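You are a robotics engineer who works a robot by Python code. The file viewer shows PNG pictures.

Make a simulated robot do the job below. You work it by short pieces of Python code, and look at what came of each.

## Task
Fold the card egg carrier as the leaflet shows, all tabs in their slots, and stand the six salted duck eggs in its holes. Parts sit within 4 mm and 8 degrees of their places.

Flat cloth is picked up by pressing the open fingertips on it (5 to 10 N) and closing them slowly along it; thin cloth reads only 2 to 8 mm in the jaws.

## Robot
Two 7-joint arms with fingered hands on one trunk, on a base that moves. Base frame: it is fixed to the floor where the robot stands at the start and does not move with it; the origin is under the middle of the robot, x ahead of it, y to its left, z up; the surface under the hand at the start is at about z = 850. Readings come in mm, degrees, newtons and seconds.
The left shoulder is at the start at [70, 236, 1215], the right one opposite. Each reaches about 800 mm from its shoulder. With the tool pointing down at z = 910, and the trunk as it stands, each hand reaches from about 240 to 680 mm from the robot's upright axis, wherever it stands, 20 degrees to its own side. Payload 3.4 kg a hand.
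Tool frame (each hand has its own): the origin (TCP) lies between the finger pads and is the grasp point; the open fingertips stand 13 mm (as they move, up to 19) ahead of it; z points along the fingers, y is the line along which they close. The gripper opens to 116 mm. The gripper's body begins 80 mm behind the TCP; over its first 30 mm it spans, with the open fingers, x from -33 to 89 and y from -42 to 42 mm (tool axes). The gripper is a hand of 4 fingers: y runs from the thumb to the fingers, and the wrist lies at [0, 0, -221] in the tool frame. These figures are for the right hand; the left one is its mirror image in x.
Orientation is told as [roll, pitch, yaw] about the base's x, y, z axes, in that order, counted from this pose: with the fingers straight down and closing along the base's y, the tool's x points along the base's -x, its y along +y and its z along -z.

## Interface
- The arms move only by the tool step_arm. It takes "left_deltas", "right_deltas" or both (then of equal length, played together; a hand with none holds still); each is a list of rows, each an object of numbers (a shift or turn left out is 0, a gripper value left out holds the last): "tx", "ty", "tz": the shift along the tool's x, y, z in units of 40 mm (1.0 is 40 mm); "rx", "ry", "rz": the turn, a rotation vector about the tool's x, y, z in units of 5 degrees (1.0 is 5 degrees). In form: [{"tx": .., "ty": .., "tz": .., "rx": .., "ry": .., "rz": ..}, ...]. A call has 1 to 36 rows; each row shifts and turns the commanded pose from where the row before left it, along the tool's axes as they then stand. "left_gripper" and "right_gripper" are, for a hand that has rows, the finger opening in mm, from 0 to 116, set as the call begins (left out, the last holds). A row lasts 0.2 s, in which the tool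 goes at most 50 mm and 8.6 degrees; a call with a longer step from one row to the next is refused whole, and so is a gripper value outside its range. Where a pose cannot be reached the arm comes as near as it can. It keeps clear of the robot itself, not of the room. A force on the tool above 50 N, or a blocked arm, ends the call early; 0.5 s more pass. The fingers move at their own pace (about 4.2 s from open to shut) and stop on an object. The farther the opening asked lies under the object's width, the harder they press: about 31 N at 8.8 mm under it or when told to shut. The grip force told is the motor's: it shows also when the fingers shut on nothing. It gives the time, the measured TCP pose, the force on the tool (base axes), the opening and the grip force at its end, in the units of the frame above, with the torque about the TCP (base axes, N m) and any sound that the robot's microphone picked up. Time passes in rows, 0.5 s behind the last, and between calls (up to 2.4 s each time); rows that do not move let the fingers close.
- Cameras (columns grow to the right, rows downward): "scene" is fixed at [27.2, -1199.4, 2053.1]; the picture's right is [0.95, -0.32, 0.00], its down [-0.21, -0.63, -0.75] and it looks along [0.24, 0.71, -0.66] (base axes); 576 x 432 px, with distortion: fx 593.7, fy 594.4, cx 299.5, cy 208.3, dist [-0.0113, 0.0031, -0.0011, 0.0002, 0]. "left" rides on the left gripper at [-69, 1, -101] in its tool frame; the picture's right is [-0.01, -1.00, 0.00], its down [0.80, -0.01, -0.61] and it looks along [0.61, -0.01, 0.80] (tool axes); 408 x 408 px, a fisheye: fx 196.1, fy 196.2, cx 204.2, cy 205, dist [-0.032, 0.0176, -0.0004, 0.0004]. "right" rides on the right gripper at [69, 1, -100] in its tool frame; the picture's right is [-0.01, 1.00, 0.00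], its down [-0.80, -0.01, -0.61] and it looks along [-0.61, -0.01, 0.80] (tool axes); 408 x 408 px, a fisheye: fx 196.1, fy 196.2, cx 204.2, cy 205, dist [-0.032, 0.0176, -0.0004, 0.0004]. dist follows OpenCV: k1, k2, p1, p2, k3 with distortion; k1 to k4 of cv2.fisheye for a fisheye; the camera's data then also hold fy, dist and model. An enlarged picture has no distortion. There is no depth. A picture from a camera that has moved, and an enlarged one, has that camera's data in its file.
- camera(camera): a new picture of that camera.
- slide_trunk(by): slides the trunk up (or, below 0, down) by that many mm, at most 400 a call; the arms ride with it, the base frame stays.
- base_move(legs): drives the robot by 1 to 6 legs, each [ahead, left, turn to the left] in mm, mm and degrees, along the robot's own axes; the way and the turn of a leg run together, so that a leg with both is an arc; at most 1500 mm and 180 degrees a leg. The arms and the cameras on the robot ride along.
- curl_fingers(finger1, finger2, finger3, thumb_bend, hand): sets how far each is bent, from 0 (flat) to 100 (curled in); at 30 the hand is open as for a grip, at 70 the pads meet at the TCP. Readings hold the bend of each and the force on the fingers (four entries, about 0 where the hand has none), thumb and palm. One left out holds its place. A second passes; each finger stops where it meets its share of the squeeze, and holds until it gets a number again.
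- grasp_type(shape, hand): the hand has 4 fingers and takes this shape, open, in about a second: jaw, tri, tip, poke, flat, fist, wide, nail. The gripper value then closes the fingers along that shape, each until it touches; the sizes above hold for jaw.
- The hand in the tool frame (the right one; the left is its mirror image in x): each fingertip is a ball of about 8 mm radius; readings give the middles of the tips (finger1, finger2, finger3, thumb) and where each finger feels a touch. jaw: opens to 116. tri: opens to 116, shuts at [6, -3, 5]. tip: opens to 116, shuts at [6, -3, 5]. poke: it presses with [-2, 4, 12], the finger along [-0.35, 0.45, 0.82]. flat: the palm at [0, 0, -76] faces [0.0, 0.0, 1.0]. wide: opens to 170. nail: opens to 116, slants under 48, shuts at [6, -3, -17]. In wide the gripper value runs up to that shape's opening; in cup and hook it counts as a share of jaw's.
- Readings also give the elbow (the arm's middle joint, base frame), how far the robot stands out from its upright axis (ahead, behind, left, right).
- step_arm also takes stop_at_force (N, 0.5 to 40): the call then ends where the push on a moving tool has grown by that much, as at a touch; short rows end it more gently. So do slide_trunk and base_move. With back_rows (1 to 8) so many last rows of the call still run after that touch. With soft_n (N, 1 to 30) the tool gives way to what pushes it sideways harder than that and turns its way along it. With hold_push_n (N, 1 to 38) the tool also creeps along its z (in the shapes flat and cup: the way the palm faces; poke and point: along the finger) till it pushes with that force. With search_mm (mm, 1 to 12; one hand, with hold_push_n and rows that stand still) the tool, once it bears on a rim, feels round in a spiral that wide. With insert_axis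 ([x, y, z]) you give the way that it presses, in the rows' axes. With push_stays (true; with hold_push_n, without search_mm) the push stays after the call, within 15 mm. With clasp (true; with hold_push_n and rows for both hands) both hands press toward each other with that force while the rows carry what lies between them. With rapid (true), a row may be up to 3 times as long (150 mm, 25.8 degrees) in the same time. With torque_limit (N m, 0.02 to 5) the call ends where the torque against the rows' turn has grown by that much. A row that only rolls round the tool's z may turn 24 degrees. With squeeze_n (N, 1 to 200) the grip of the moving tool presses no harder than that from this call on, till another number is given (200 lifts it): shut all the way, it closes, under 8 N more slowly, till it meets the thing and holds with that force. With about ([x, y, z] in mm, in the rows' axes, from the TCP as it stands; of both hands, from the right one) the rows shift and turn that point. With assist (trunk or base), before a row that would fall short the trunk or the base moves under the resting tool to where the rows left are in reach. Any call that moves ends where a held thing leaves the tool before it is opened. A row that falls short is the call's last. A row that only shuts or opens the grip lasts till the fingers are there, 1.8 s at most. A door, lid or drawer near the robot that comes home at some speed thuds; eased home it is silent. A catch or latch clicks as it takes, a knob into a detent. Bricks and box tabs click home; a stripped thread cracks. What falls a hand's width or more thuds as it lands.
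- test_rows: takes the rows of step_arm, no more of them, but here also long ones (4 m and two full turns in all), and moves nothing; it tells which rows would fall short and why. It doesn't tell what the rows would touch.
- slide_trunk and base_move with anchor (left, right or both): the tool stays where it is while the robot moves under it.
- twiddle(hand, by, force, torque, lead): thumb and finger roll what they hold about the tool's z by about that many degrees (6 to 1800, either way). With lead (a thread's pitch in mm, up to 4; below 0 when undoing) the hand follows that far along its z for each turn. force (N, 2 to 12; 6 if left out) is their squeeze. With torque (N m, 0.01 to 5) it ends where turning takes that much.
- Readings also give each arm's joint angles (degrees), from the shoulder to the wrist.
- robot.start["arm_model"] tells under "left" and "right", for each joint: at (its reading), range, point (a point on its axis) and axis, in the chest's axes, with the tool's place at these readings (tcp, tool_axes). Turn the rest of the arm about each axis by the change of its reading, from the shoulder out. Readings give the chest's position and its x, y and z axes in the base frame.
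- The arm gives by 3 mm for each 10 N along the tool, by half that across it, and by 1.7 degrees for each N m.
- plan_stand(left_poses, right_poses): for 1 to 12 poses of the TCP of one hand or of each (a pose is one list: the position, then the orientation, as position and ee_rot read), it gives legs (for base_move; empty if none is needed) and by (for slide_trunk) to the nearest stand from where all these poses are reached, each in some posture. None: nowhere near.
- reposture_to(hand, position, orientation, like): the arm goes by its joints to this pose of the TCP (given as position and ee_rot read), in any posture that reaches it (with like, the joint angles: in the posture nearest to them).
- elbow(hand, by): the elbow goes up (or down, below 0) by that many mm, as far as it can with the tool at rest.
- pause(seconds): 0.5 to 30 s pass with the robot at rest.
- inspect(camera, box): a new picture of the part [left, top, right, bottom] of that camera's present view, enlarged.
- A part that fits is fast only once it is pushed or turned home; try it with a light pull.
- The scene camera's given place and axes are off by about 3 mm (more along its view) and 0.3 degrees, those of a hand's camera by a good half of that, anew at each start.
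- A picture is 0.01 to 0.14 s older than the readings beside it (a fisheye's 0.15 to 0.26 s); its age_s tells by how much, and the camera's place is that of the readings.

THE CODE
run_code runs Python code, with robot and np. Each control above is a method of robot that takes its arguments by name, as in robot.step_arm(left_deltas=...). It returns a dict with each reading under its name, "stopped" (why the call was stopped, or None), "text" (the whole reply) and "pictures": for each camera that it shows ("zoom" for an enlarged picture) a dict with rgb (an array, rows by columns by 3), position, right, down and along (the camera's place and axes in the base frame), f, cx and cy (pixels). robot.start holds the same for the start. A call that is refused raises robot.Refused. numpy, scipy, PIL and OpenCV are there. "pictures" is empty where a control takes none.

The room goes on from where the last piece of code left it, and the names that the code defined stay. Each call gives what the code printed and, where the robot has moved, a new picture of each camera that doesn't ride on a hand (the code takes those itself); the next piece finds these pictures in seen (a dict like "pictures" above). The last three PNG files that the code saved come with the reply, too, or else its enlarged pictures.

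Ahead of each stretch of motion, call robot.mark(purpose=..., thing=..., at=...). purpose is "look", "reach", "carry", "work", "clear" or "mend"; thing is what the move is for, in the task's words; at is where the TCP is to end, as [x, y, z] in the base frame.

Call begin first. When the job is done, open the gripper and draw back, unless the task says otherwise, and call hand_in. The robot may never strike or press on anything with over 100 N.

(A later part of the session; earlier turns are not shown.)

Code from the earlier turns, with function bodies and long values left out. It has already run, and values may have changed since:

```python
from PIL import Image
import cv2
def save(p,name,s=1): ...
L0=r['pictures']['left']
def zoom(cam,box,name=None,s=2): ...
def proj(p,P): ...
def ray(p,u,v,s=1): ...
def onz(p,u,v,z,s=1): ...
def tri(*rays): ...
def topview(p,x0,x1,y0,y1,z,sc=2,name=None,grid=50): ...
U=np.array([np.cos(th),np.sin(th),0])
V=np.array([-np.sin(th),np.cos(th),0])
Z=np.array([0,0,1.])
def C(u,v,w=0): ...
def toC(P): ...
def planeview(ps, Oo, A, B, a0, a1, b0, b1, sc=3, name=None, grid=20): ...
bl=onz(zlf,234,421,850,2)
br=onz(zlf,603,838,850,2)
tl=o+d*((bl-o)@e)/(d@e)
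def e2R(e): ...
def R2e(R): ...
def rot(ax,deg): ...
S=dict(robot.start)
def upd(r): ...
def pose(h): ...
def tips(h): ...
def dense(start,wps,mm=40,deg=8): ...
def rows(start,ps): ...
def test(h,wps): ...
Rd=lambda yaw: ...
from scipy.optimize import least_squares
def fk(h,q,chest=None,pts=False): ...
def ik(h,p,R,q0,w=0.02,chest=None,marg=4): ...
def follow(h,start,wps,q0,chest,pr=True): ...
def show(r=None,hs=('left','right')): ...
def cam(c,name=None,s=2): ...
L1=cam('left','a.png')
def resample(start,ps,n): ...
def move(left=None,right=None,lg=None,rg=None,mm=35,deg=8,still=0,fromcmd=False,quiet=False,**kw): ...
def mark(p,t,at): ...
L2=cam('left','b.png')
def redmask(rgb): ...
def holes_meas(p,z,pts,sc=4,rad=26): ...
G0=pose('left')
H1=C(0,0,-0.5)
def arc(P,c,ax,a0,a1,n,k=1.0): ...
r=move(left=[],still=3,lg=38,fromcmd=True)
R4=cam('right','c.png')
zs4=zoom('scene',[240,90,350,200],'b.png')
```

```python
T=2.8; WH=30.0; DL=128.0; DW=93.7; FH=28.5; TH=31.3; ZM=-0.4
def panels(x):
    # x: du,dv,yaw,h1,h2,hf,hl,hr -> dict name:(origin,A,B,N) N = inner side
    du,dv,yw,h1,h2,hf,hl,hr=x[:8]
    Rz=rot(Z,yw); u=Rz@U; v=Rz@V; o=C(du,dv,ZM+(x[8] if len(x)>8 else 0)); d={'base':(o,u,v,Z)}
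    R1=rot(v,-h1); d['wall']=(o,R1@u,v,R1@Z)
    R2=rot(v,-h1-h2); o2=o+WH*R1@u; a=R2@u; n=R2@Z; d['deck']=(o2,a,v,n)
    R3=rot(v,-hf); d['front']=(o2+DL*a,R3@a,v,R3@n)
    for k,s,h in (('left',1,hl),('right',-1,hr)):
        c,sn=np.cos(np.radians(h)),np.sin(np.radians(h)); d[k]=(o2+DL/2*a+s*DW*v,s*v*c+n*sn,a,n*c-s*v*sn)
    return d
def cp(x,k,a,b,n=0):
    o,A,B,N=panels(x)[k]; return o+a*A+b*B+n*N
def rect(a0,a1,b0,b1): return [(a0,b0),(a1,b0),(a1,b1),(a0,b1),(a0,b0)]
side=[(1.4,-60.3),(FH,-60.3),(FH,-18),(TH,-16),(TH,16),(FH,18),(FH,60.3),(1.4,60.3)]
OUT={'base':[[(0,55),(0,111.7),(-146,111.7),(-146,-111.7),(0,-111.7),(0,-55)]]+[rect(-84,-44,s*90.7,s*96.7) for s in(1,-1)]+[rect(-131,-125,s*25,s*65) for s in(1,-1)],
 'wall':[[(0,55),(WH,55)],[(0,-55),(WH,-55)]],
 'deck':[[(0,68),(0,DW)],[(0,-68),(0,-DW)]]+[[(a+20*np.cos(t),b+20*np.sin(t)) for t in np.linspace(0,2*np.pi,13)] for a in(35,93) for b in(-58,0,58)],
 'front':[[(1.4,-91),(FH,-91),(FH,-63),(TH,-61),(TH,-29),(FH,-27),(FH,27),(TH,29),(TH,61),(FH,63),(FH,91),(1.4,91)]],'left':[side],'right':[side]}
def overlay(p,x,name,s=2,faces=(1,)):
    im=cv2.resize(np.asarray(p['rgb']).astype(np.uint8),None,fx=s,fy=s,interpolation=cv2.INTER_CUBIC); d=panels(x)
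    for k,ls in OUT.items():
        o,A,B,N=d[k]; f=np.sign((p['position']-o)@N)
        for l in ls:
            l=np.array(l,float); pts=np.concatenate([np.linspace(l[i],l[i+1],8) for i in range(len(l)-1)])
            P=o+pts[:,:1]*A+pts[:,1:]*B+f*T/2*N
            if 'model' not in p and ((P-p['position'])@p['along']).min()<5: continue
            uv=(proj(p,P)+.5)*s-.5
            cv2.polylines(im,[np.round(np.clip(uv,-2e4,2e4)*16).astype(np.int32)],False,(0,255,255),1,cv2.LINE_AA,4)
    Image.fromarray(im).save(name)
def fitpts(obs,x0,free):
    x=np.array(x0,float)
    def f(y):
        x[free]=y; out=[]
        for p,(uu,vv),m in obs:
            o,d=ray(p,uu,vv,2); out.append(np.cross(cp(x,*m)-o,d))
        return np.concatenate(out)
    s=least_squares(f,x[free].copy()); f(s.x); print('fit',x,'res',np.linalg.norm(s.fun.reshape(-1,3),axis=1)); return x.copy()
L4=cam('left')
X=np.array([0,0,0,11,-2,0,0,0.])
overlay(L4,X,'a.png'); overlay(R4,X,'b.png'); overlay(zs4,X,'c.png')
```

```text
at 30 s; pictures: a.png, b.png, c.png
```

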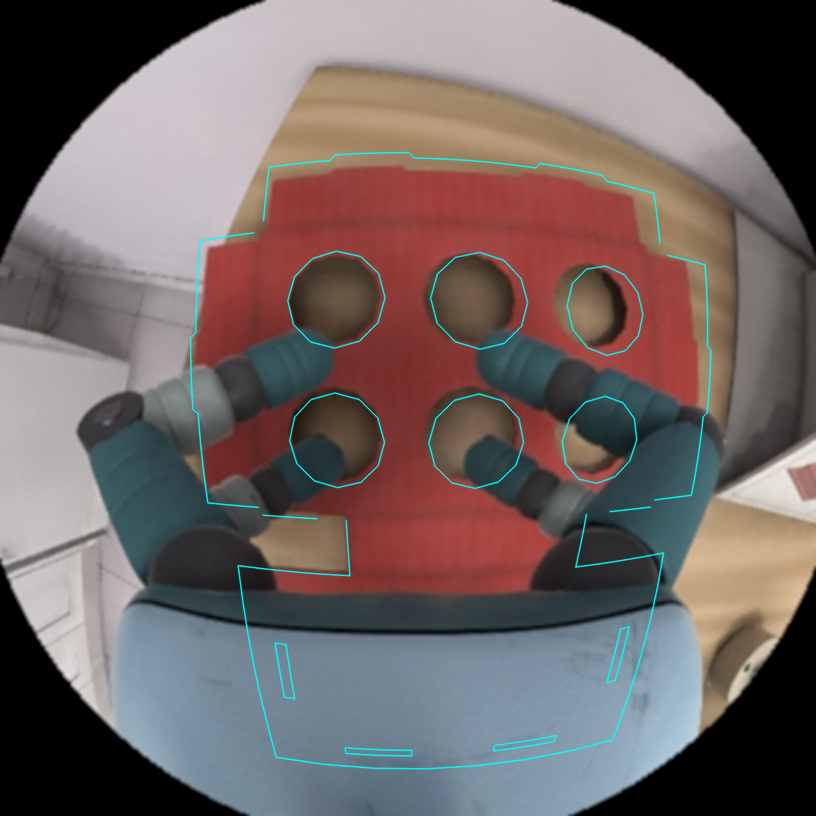

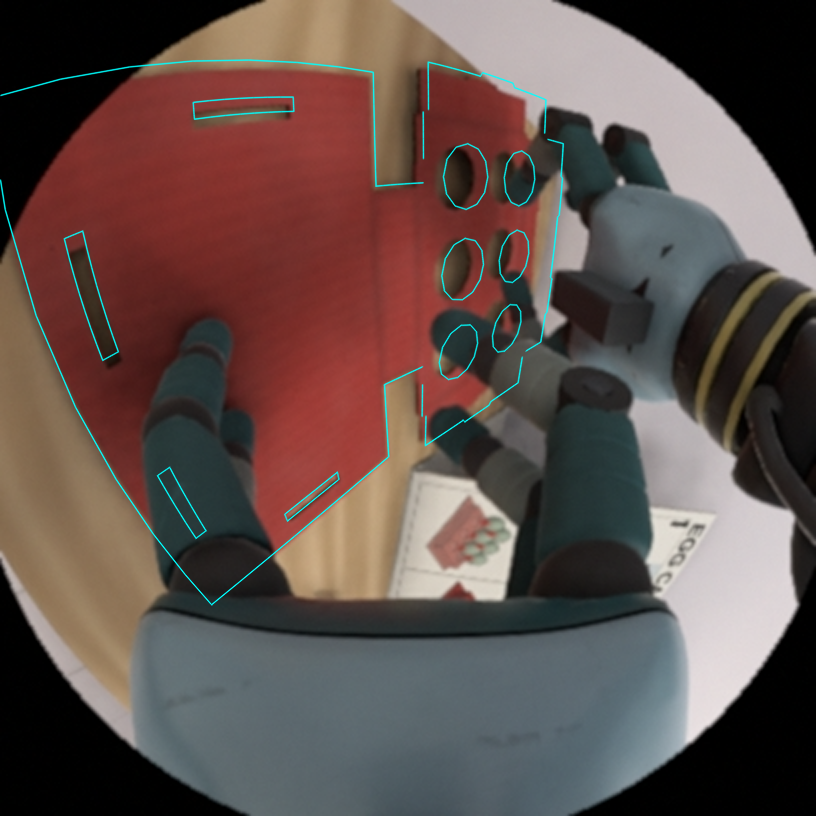

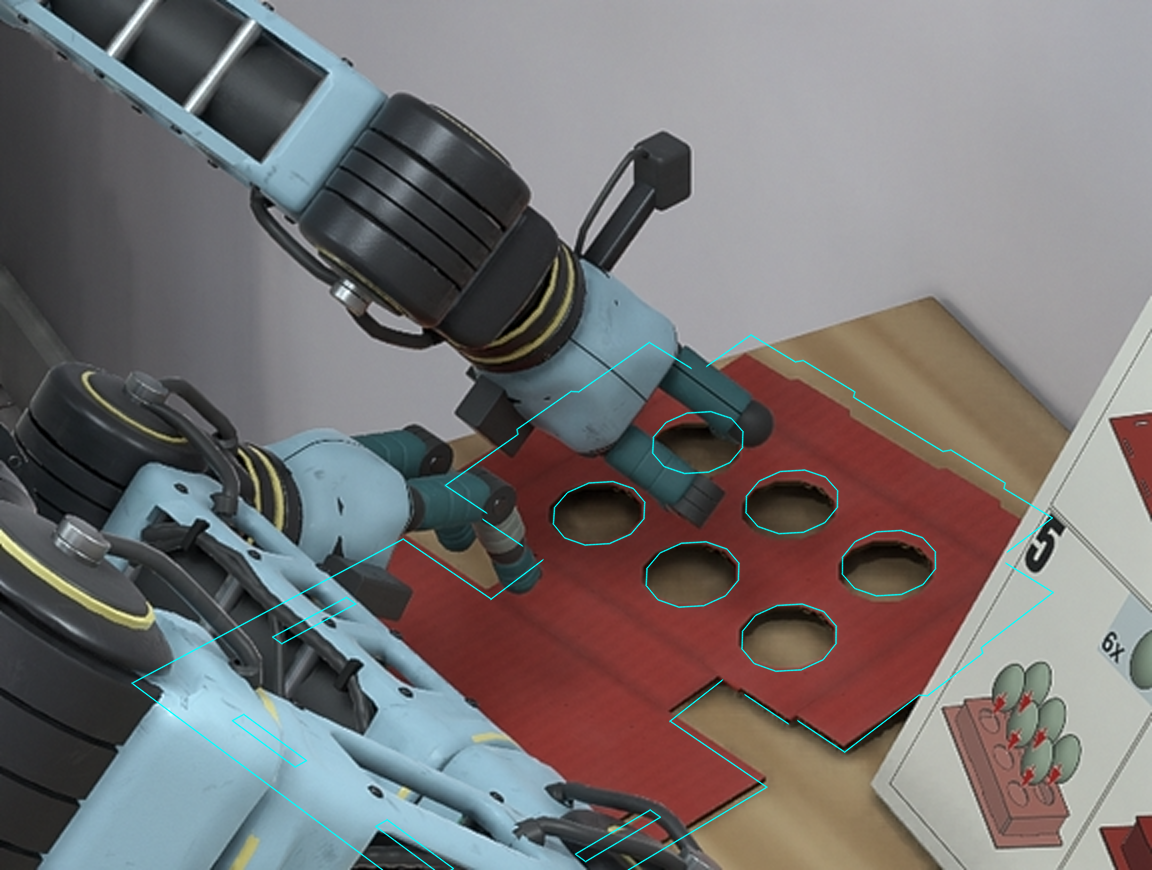

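```python
X=fitpts([(L4,(274,181),('front',FH,91,1.4)),(L4,(633,197),('front',FH,-91,1.4)),(L4,(208,246),('left',FH,60.3,1.4)),(L4,(686,261),('right',FH,60.3,1.4)),(L4,(349,571),('base',0,55,1.4)),
 (R4,(526,100),('left',FH,60.3,1.4)),(R4,(421,69),('left',FH,-60.3,1.4)),(R4,(368,78),('base',0,111.7,1.4)),(R4,(386,457),('base',0,-111.7,1.4))],X,[0,1,2,3,4])
print(toC(cp(X,'left',FH,60.3,-1.4)),toC(cp(X,'front',FH,91,-1.4)))
print('table edge',toC(onz(L4,316,68,850,2)),toC(onz(L4,229,238,850,2)),toC(onz(L2,183,265,850,2)),toC(onz(L2,215,40,850,2)),toC(onz(L1,336,358,850,2)))
zoom('left',[80,80,160,180],'a.png');
```

```text
fit [ 1.6 -1.8  0.9  2.5  2.2  0.   0.   0. ] res [1.3 0.9 2.5 1.  2.4 2.7 2.3 2.3 4. ]
[153.6 122.9   9.8] [186.2  92.2  12.5]
table edge [296.8  89.2  -2. ] [165.6 121.8  -2. ] [159.1 125.5  -2. ] [253.2 100.7  -2. ] [-140.1  204.8   -2. ]
at 30 s; pictures: a.png
```

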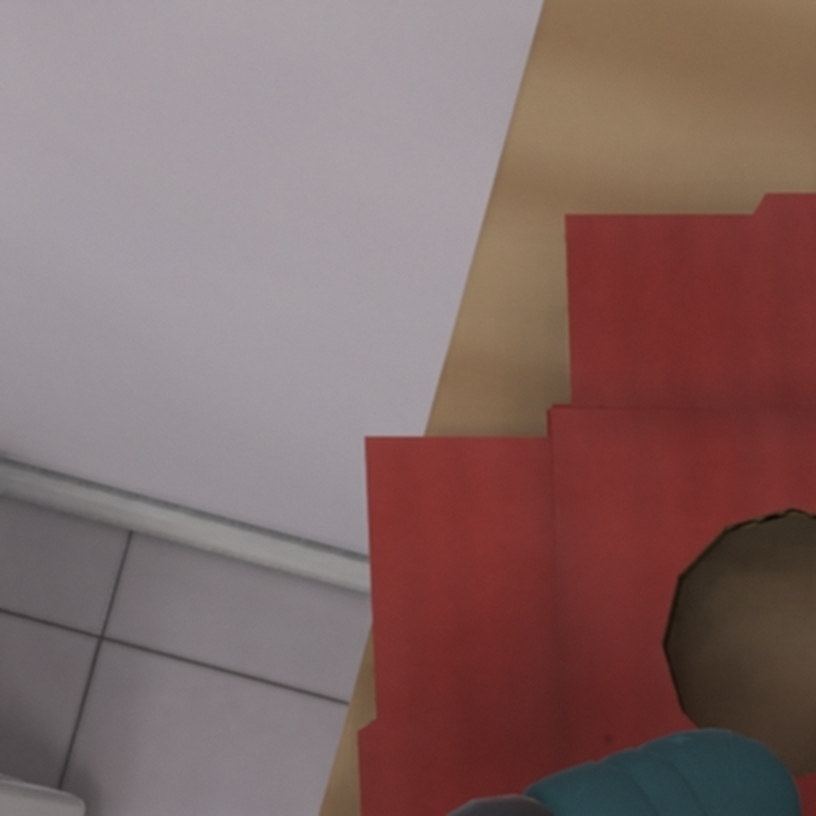

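```python
mark('reach','card egg carrier (under the raised edge)',C(176,105,10))
r=upd(robot.grasp_type(shape='poke',hand='left')); show(r); print(S['left_fingertips'],S['left_bend'],S['left_joint angles'],S['chest position'])
L5=cam('left','a.png'); zoom('right',[220,50,350,200],'b.png'); zoom('scene',[260,100,340,180],'c.png');
```

```text
stopped: None t 31.6
{'right_touch': [None, None, [-19.3, -74.2, 10.0], [17.3, -74.7, 9.8]]}
left C [81.2 30.2 47.5] rot [-0.3, -37.9, 24.2] F(uvz) [0.3 1.1 0.9] M [0.0, 0.01, -0.01] w 0.0 gf 0.1 ff [0.1, 0.0, 0.1, 0.0, 0.0, 0.0]
right C [-61.7  -0.4  66.9] rot [52.5, 0.2, -65.8] F(uvz) [-0.6 -0.1 13.4] M [-0.29, 0.46, -0.02] w 65.5 gf 6.0 ff [0.0, 0.0, 7.6, 0.0, 4.2, 0.0]
[[-18.8, 13.9, -17.1], [19.5, 10.8, -17.7], [19.0, -10.4, -17.8], [-2.1, 0.1, 3.5]] [71.0, 73.0, 73.0, 70.0] [75.3, 35.3, -98.2, 104.8, -145.4, 74.6, 1.4] [55.6, 57.9, 1214.6]
at 32 s; pictures: scene, a.png, b.png, c.png
```

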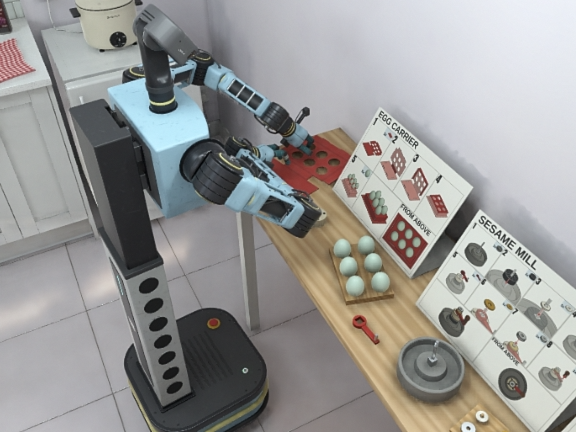

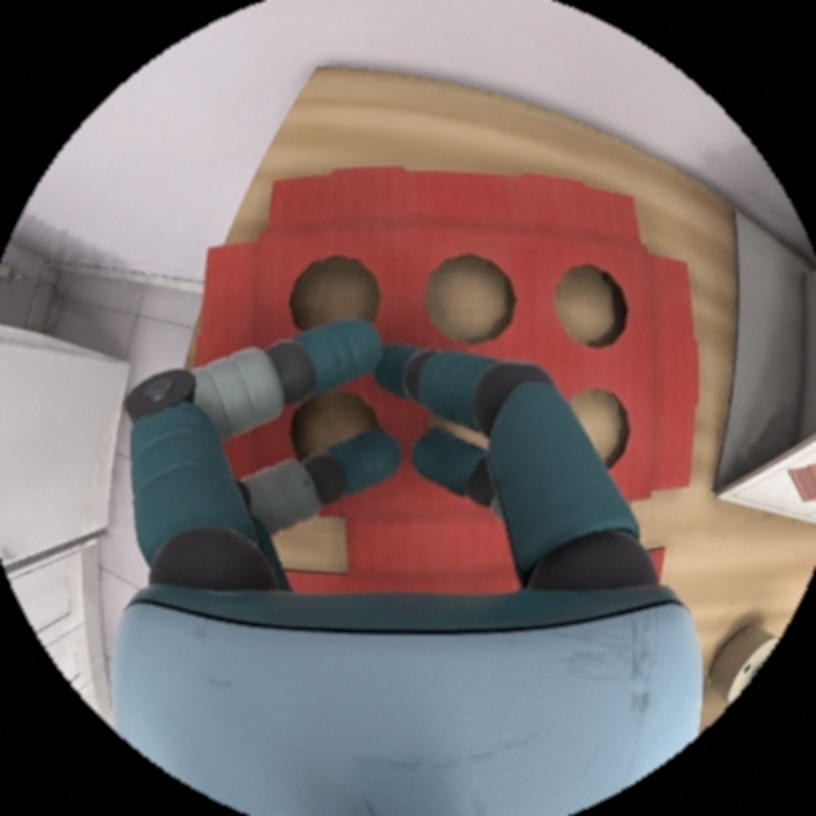

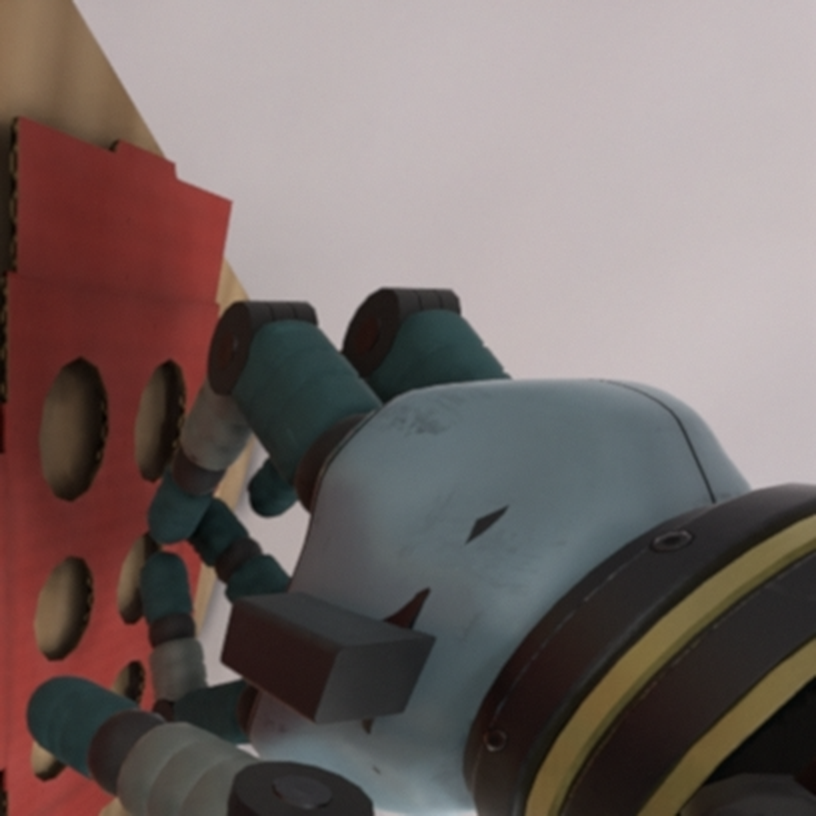

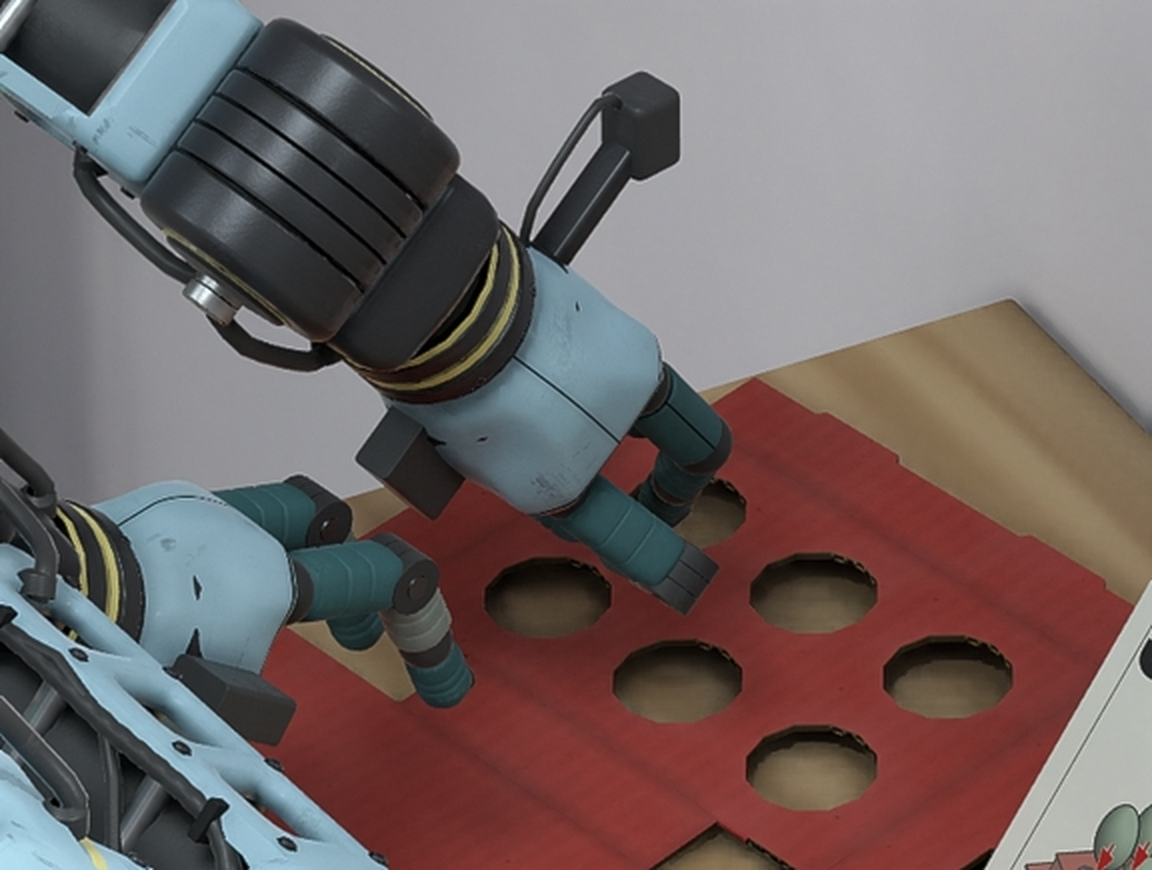

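```python
def toolpt(p,uv,P,xpl):
    o,d=ray(p,*uv,2); o=P[1].T@(o-P[0]); d=P[1].T@d; return o+d*(xpl-o[0])/d[0]
PL0=(np.array(robot.start['left_position']),e2R(robot.start['left_ee_rot']))
print('PIP30',toolpt(L0,(146,397),PL0,-28),'DIP',toolpt(L0,(194,346),PL0,-19),'MCP',toolpt(L0,(212,580),PL0,-19))
print('PIP66',toolpt(R4,(600,386),pose('right'),28),'PIPnail',toolpt(L4,(107,412),pose('left'),-28))
def handballs(h,P,tp=None):
    tp=np.array(S[h+'_fingertips']) if tp is None else np.array(tp,float); out=[];lab=[]
    for i,t in enumerate(tp):
        s=1 if i<2 else -1; m=np.array([t[0],s*24,-80.]); d=t-m; L=np.linalg.norm(d); a=b=50.5
        hh=np.sqrt(max(a*a-L*L/4,0)); n=np.array([0,d[2],-d[1]])/L*s; pip=m+d/2+hh*n
        for f in np.linspace(0,1,11): out.append(np.r_[t+(pip-t)*f,8+2.5*f]); lab.append('f%d_d%.1f'%(i+1,f))
        for f in np.linspace(.2,1,5): out.append(np.r_[pip+(m-pip)*f,11]); lab.append('f%d_p'%(i+1))
    sx=-1 if h=='left' else 1
    for x in(-17,17):
        for y in(-25,0,25):
            for z in(-94,-110): out.append([x,y,z,18]); lab.append('palm')
    for z in(-135,-160): out.append([0,0,z,36]); lab.append('wr')
    out.append([0,0,-221,55]); lab.append('wrist')
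    out.append([sx*77,0,-110,18]); lab.append('cam')
    for z in(-92,-108): out.append([-sx*40,0,z,13]); lab.append('box')
    out=np.array(out,float); return P[0]+out[:,:3]@P[1].T,out[:,3],lab
EXT={'base':(-146,0,111.7),'wall':(0,WH,55),'deck':(0,DL,DW),'front':(0,TH,91),'left':(0,TH,60.3),'right':(0,TH,60.3)}
LF=(bl,(tl-bl)/np.linalg.norm(tl-bl),(br-bl)/np.linalg.norm(br-bl))
def clear(h,P,x,tp=None,other=None,lim=12):
    c,r,lab=handballs(h,P,tp); res={}
    for k,(o,A,B,N) in panels(x).items():
        d=c-o; a0,a1,b=EXT[k]; a=d@A; bb=d@B
        ds=np.sqrt((a-np.clip(a,a0,a1))**2+(bb-np.clip(bb,-b,b))**2+(d@N)**2)-r-T/2; res[k]=ds
    res['table']=c[:,2]-850-r
    d=c-LF[0]; res['leaflet']=np.linalg.norm(d-np.clip(d@LF[1],0,302)[:,None]*LF[1]-np.clip(d@LF[2],0,422)[:,None]*LF[2],axis=1)-r
    if other is not None:
        c2,r2,_=other; res['other']=(np.linalg.norm(c[:,None]-c2[None],axis=2)-r[:,None]-r2[None]).min(1)-10
    return ' '.join('%s:%s %.1f'%(k,lab[v.argmin()],v.min()) for k,v in res.items() if v.min()<lim)
JL=np.array(robot.start['left_fingertips']); JR=np.array(robot.start['right_fingertips'])
def Rl(tilt,pitch,yaw=0): return rot(Z,yaw)@rot(V,-pitch)@rot(U,-tilt)@Rd(24)
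def at(tip,R,off): return (np.asarray(tip)-R@np.asarray(off),R)
pre=[at(C(120,108,50),Rl(15,30),JL[1]),at(C(170,112,35),Rl(35,20),JL[1]),at(C(179,106,11),Rl(42,15),JL[1])]
for P in dense(pose('left'),pre,20,8): print(toC(P[0]),clear('left',P,X,JL))
sc=[at(C(178,93,20),Rl(75,15),JL[1]),at(C(90,78,150),Rl(60,10),JL[1]),at(C(-2,78,178),Rl(50,0),JL[1]),at(C(0,116,130),Rl(45,0),JL[1]),at(C(-30,90,130),Rl(45,0,25),JL[1])]
test('left',pre+sc); follow('left',pose('left'),pre+sc,S['left_joint angles'],None);
```

```text
PIP30 [-28.   60.6 -39.3] DIP [-19.   71.    2.5] MCP [-19.   31.  -75.9]
PIP66 [ 28.   39.4 -37. ] PIPnail [-28.   66.8 -46.4]
[95.8 35.  57.7] 
[110.5  39.9  67.9] 
[125.2  44.7  78.1] 
[141.1  49.8  79. ] 
[157.   54.8  79.9] 
[173.   59.9  80.9] 
[178.7  59.7  71.6] front:f2_d0.0 10.3
[184.4  59.4  62.3] front:f2_d0.0 4.7 table:f2_d0.0 5.0
left left hand would fall short: row 4 (row 4: the arm is stretched; short by 3.0 mm and 4.0 degrees; another posture of the arm reaches the last pose; with assist the robot looks for a place from which the rows are in reach)
left fingertips at the last pose, as now bent (base frame): [[474.0, 336.0, 1035.0], [450.0, 307.0, 1038.0], [463.0, 296.0, 1054.0], [481.0, 308.0, 1030.0]]
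   left [125.2  44.7  78.1] [  77.2   44.2  -91.1   97.3 -123.    55.3  -22.1] err 0.0 elbow [ 221.4  521.2 1166.3]
   left [173.   59.9  80.9] [ 67.9  41.9 -75.1  71.6 -83.7  50.3 -67.5] err 0.0 elbow [ 221.4  513.  1138.3]
   left [184.4  59.4  62.3] [ 64.3  34.9 -68.6  55.3 -72.7  56.  -82.9] err 0.0 elbow [ 239.8  489.4 1120.2]
   left [178.9  80.2  88.3] [  63.1   20.2  -49.1   11.5  -48.4   82.9 -123.5] err 5.0 elbow [ 278.2  436.8 1112. ]
   left [ 97.8  48.6 212.4] [ 59.9  53.2 -55.3  87.2 -59.8  59.6 -69.5] err 0.0 elbow [ 169.6  543.7 1137.3]
   left [ 16.5  38.6 232.1] [ 66.   60.2 -59.  106.  -66.1  63.9 -43.3] err 0.0 elbow [ 148.3  559.2 1164.4]
   left [ 18.5  72.  180.5] [ 62.4  63.6 -61.4 105.3 -68.4  64.1 -48.4] err 0.0 elbow [ 131.1  563.5 1160.1]
   left [  5.4  58.  180.5] [ 60.9  70.6 -63.5 125.1 -94.8  49.5  -4.9] err 0.0 elbow [ 100.6  571.7 1169.9]
at 32 s; pictures: scene
```

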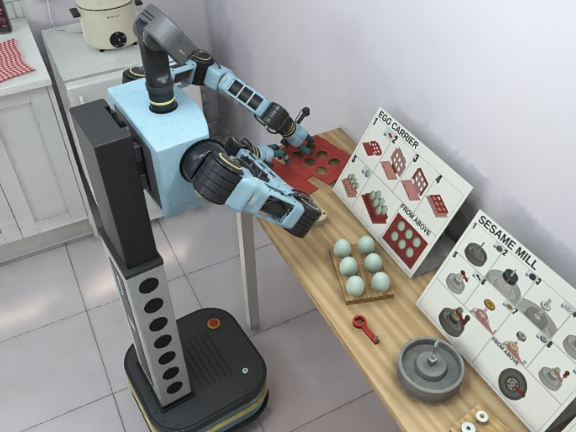

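```python
r=upd(robot.grasp_type(shape='jaw',hand='left'))
pre=[at(C(120,108,50),Rl(15,30,3),JL[1]),at(C(170,112,35),Rl(35,18,7),JL[1]),at(C(180,105,11),Rl(42,12,10),JL[1])]
pr,Rr=pose('right')
r=move(left=pre,right=[(pr-2.5*Z,Rr)],rg=116,mm=15,still=3)
print(toC(tips('left')),toC(tips('right')))
L6=cam('left'); overlay(L6,X,'a.png'); z6=zoom('left',[70,170,170,270]); overlay(z6,X,'b.png'); zoom('scene',[290,125,330,155],'c.png');
```

```text
stopped: None t 35.8
{'left_mean force': [0.27, 0.26, 0.05], 'right_mean force': [-1.54, -3.15, 18.14], 'right_touch': [None, None, [-20.0, -72.3, 10.0], [17.5, -73.3, 10.8]], "left joints allow a turn about the tool's z of": [100.0, -250.0], "right joints allow a turn about the tool's z of": [130.0, -240.0]}
left C [196.3  58.5  61.8] rot [-42.0, -11.9, 34.1] F(uvz) [0.1 0.2 0.3] M [-0.03, -0.02, 0.0] w 116.3 gf 0.1 ff [0.1, 0.1, 0.0, 0.1, 0.0, 0.1]
right C [-62.7   1.7  64.2] rot [52.1, 0.2, -65.5] F(uvz) [-2.8 -1.5 19.5] M [-0.25, 0.82, 0.16] w 116.1 gf 0.0 ff [0.0, 0.0, 3.5, 0.0, 15.7, 0.0]
[[216.3 108.5  18.7]
 [180.4 102.   10.7]
 [178.4   2.5  97.4]
 [215.7   8.6 105.2]] [[-18.   20.5 113. ]
 [-17.2 -16.8 114.2]
 [-98.9 -18.2  10.4]
 [-99.6  19.4   8.6]]
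at 36 s; pictures: scene, a.png, b.png, c.png
```

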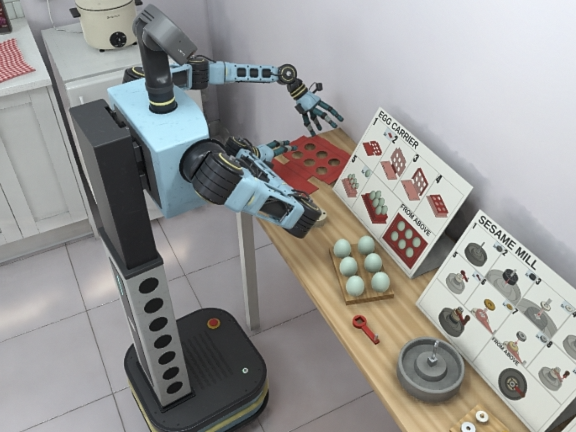

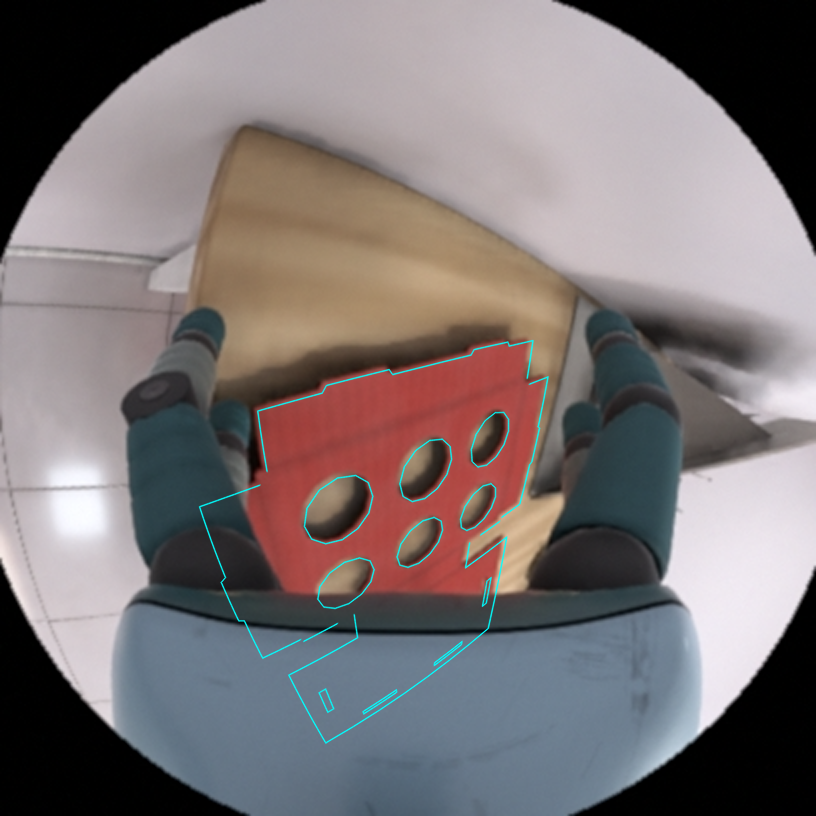

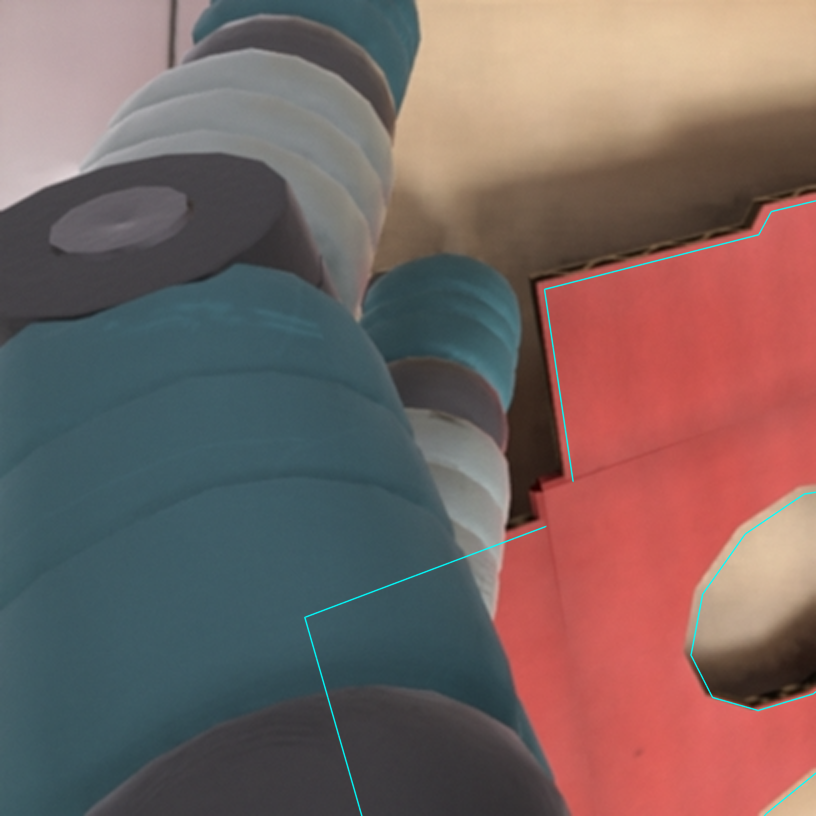

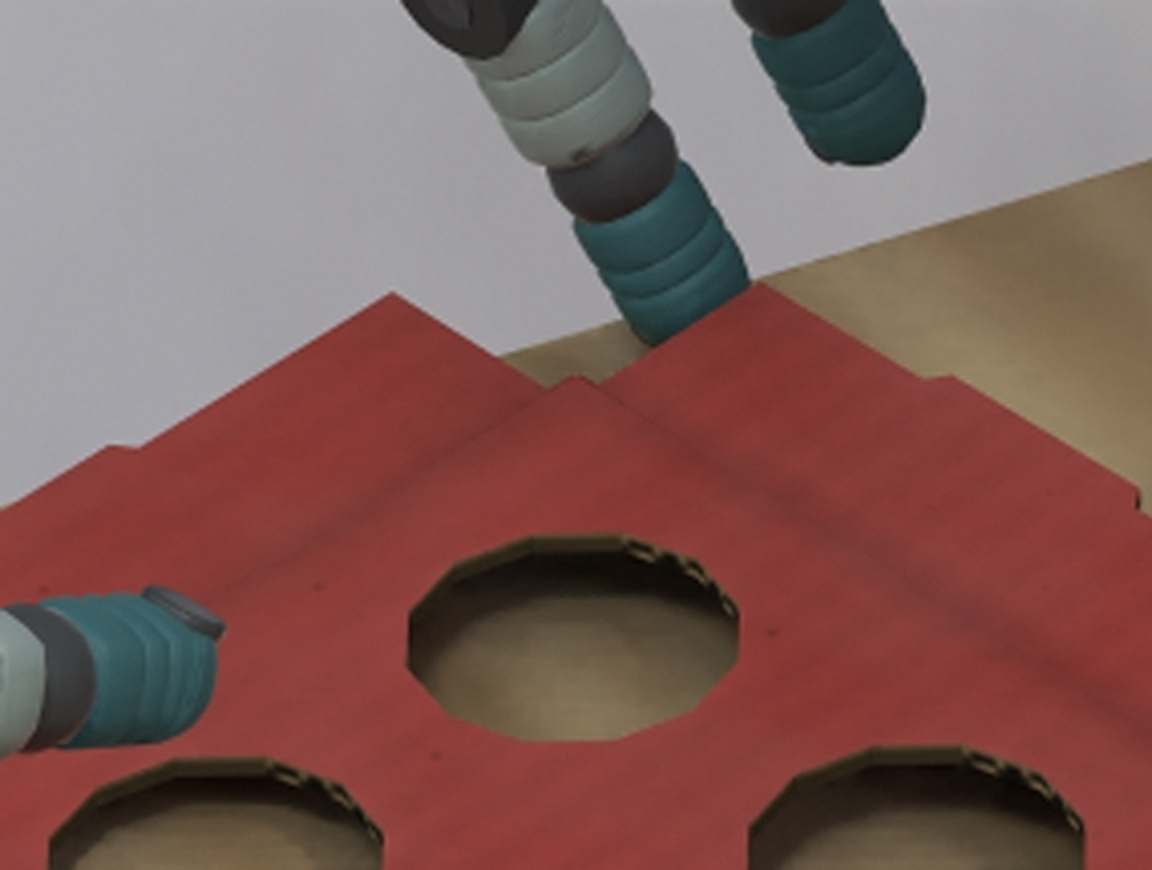

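```python
mark('work','card egg carrier (fold the back wall up)',C(10,40,232))
JL=np.array(S['left_fingertips'])
w=[at(C(179.5,100.5,8.3),Rl(42,12,10),JL[1]),at(C(179,98.2,8.2),Rl(45,12,10),JL[1])]
for t,v,zv in((50,97.3,8.2),(55,96.6,8.3),(60,95.8,8.5),(65,94.8,9),(70,93,10),(73,90,11),(73,87,14),(73,84,19),(73,82,25)):
    w.append(at(C(178.5-max(0,zv-10)*0.12,v,zv),Rl(t,12,10),JL[1]))
test('left',w)
r=move(left=w,mm=10,still=1)
print(toC(tips('left')))
z6=zoom('left',[70,170,170,270]); overlay(z6,X,'b.png'); zoom('scene',[290,125,330,155],'c.png');
```

```text
left every row is in reach
left fingertips at the last pose, as now bent (base frame): [[654.0, 422.0, 887.0], [623.0, 401.0, 879.0], [623.0, 354.0, 1002.0], [654.0, 375.0, 1010.0]]
stopped: None t 38.9
{'left_touch': [None, [19.3, 56.0, -7.0], None, None], 'right_touch': [None, None, [-19.7, -74.3, 8.5], [19.6, -73.5, 10.1]], "left joints allow a turn about the tool's z of": [70.0, -300.0]}
left C [184.7  71.3  93.7] rot [-72.9, -12.1, 33.9] F(uvz) [ 0.6 -0.4 -0.4] M [0.04, 0.0, 0.0] w 116.3 gf 0.0 ff [0.0, 0.7, 0.1, 0.1, 0.0, 0.0]
right C [-62.4   2.   64.2] rot [52.3, 0.2, -65.7] F(uvz) [-0.4 -1.9 17.1] M [-0.42, 0.65, 0.04] w 114.8 gf 0.1 ff [0.0, 0.1, 8.6, 0.0, 10.0, 0.0]
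[[213.8  91.1  34.4]
 [177.3  86.5  26.2]
 [157.2  42.3 149.6]
 [194.5  48.2 157.9]]
at 39 s; pictures: scene, b.png, c.png
```

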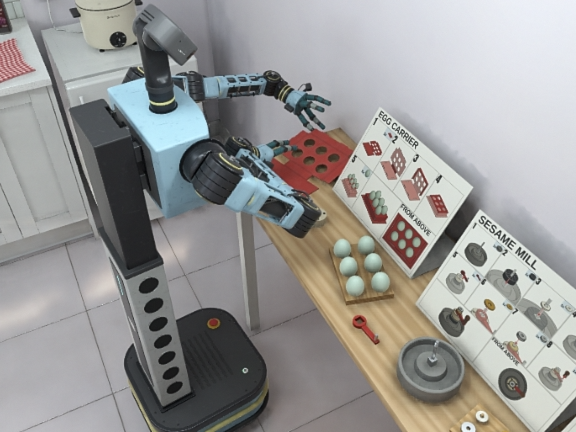

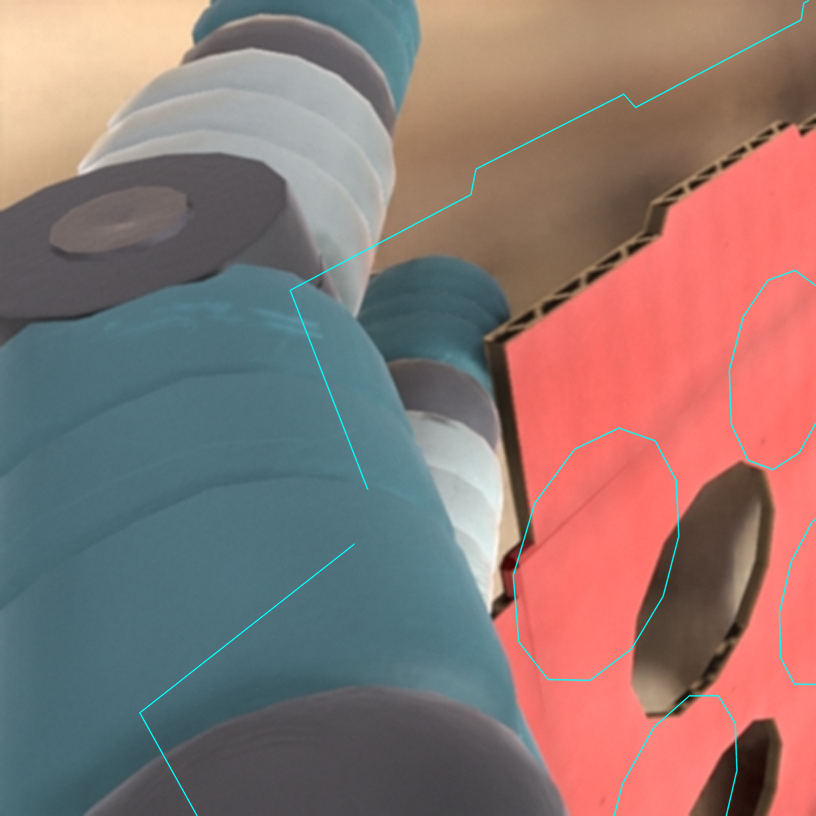

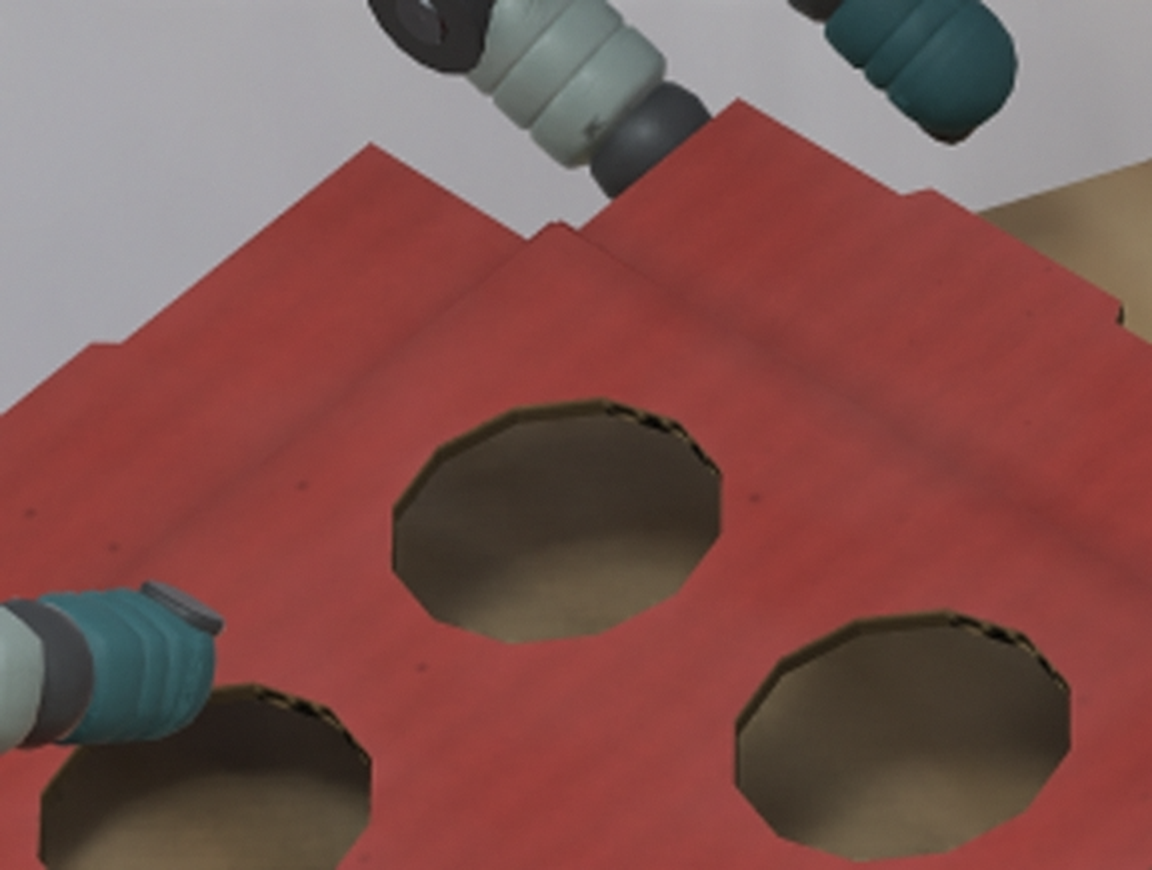

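```python
w=[]
for a in np.linspace(12,90,14):
    f=(a-12)/78; rr=178-6*f
    w.append(at(C(0.5+rr*np.cos(np.radians(a)),80-12*min(1,2*f),rr*np.sin(np.radians(a))),Rl(73-25*f,12-30*f,10-15*f),JL[1]))
    x=X.copy(); x[4]=min(24,a*0.45); x[5]=3; x[3]=a+3-x[4]*0.83
    print(round(a),clear('left',w[-1],x,JL,handballs('right',pose('right'))))
test('left',w)
```

```text
12 deck:f2_d0.4 7.7 front:f2_d0.3 -6.6 left:f2_d0.7 9.8
18 deck:f2_d0.4 8.9 front:f2_d0.3 -7.3
24 deck:f2_d0.3 10.4 front:f2_d0.4 -8.3
30 deck:f2_d0.1 11.3 front:f2_d0.4 -9.8
36 deck:f2_d0.0 11.4 front:f2_d0.4 -9.2
42 deck:f2_d0.0 11.3 front:f2_d0.5 -10.1
48 deck:f2_d0.0 11.2 front:f2_d0.5 -8.7
54 deck:f2_d0.0 11.1 front:f2_d0.5 -6.5
60 deck:f2_d0.0 10.7 front:f2_d0.5 -4.0
66 deck:f2_d0.0 10.3 front:f2_d0.5 -1.4
72 deck:f2_d0.0 9.9 front:f2_d0.0 0.6
78 deck:f2_d0.0 9.5 front:f2_d0.0 0.6
84 deck:f2_d0.0 9.1 front:f2_d0.0 0.5
90 deck:f2_d0.0 8.7 front:f2_d0.0 0.5
left every row is in reach
left fingertips at the last pose, as now bent (base frame): [[502.0, 326.0, 1013.0], [468.0, 315.0, 1024.0], [525.0, 240.0, 1118.0], [560.0, 252.0, 1106.0]]
at 39 s; pictures: scene
```

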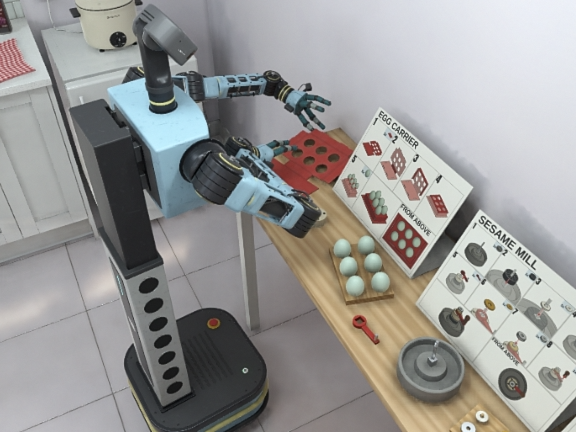

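```python
r=move(left=w,mm=22,still=2)
print(toC(tips('left')),toC(tips('right')))
x=X.copy(); x[3]=75;x[4]=22;x[5]=3
L7=cam('left'); R7=cam('right'); s7=zoom('scene',[250,100,340,200])
overlay(L7,x,'a.png'); overlay(R7,x,'b.png'); overlay(s7,x,'c.png')
```

```text
stopped: None t 42.3
{'left_mean force': [-0.19, 0.24, -0.05], 'left_touch': [None, [24.3, 72.4, 9.7], None, None], 'right_mean force': [0.32, -1.63, 19.01], 'right_touch': [None, None, [-17.1, -72.4, 10.1], [20.3, -75.0, 9.5]], "left joints allow a turn about the tool's z of": [130.0, -250.0]}
left C [ 31.8  23.8 218.3] rot [-48.0, 17.6, 19.0] F(uvz) [ 0.6  0.1 -1. ] M [0.01, -0.02, -0.04] w 116.3 gf 0.1 ff [0.0, 0.6, 0.0, 0.0, 0.0, 0.0]
right C [-62.1   2.   64.2] rot [52.3, -0.2, -66.0] F(uvz) [-0.1 -0.8 20. ] M [-0.45, 0.6, -0.03] w 114.9 gf 0.0 ff [0.0, 0.0, 12.7, 0.0, 6.8, 0.1]
[[ 37.4  63.9 162.5]
 [  1.8  67.1 173.9]
 [ 22.8 -23.1 267.8]
 [ 59.4 -26.9 256. ]] [[-17.4  20.7 113. ]
 [-17.  -16.6 114.5]
 [-98.7 -16.9   9. ]
 [-99.   20.9   9. ]]
at 42 s; pictures: scene, a.png, b.png, c.png
```

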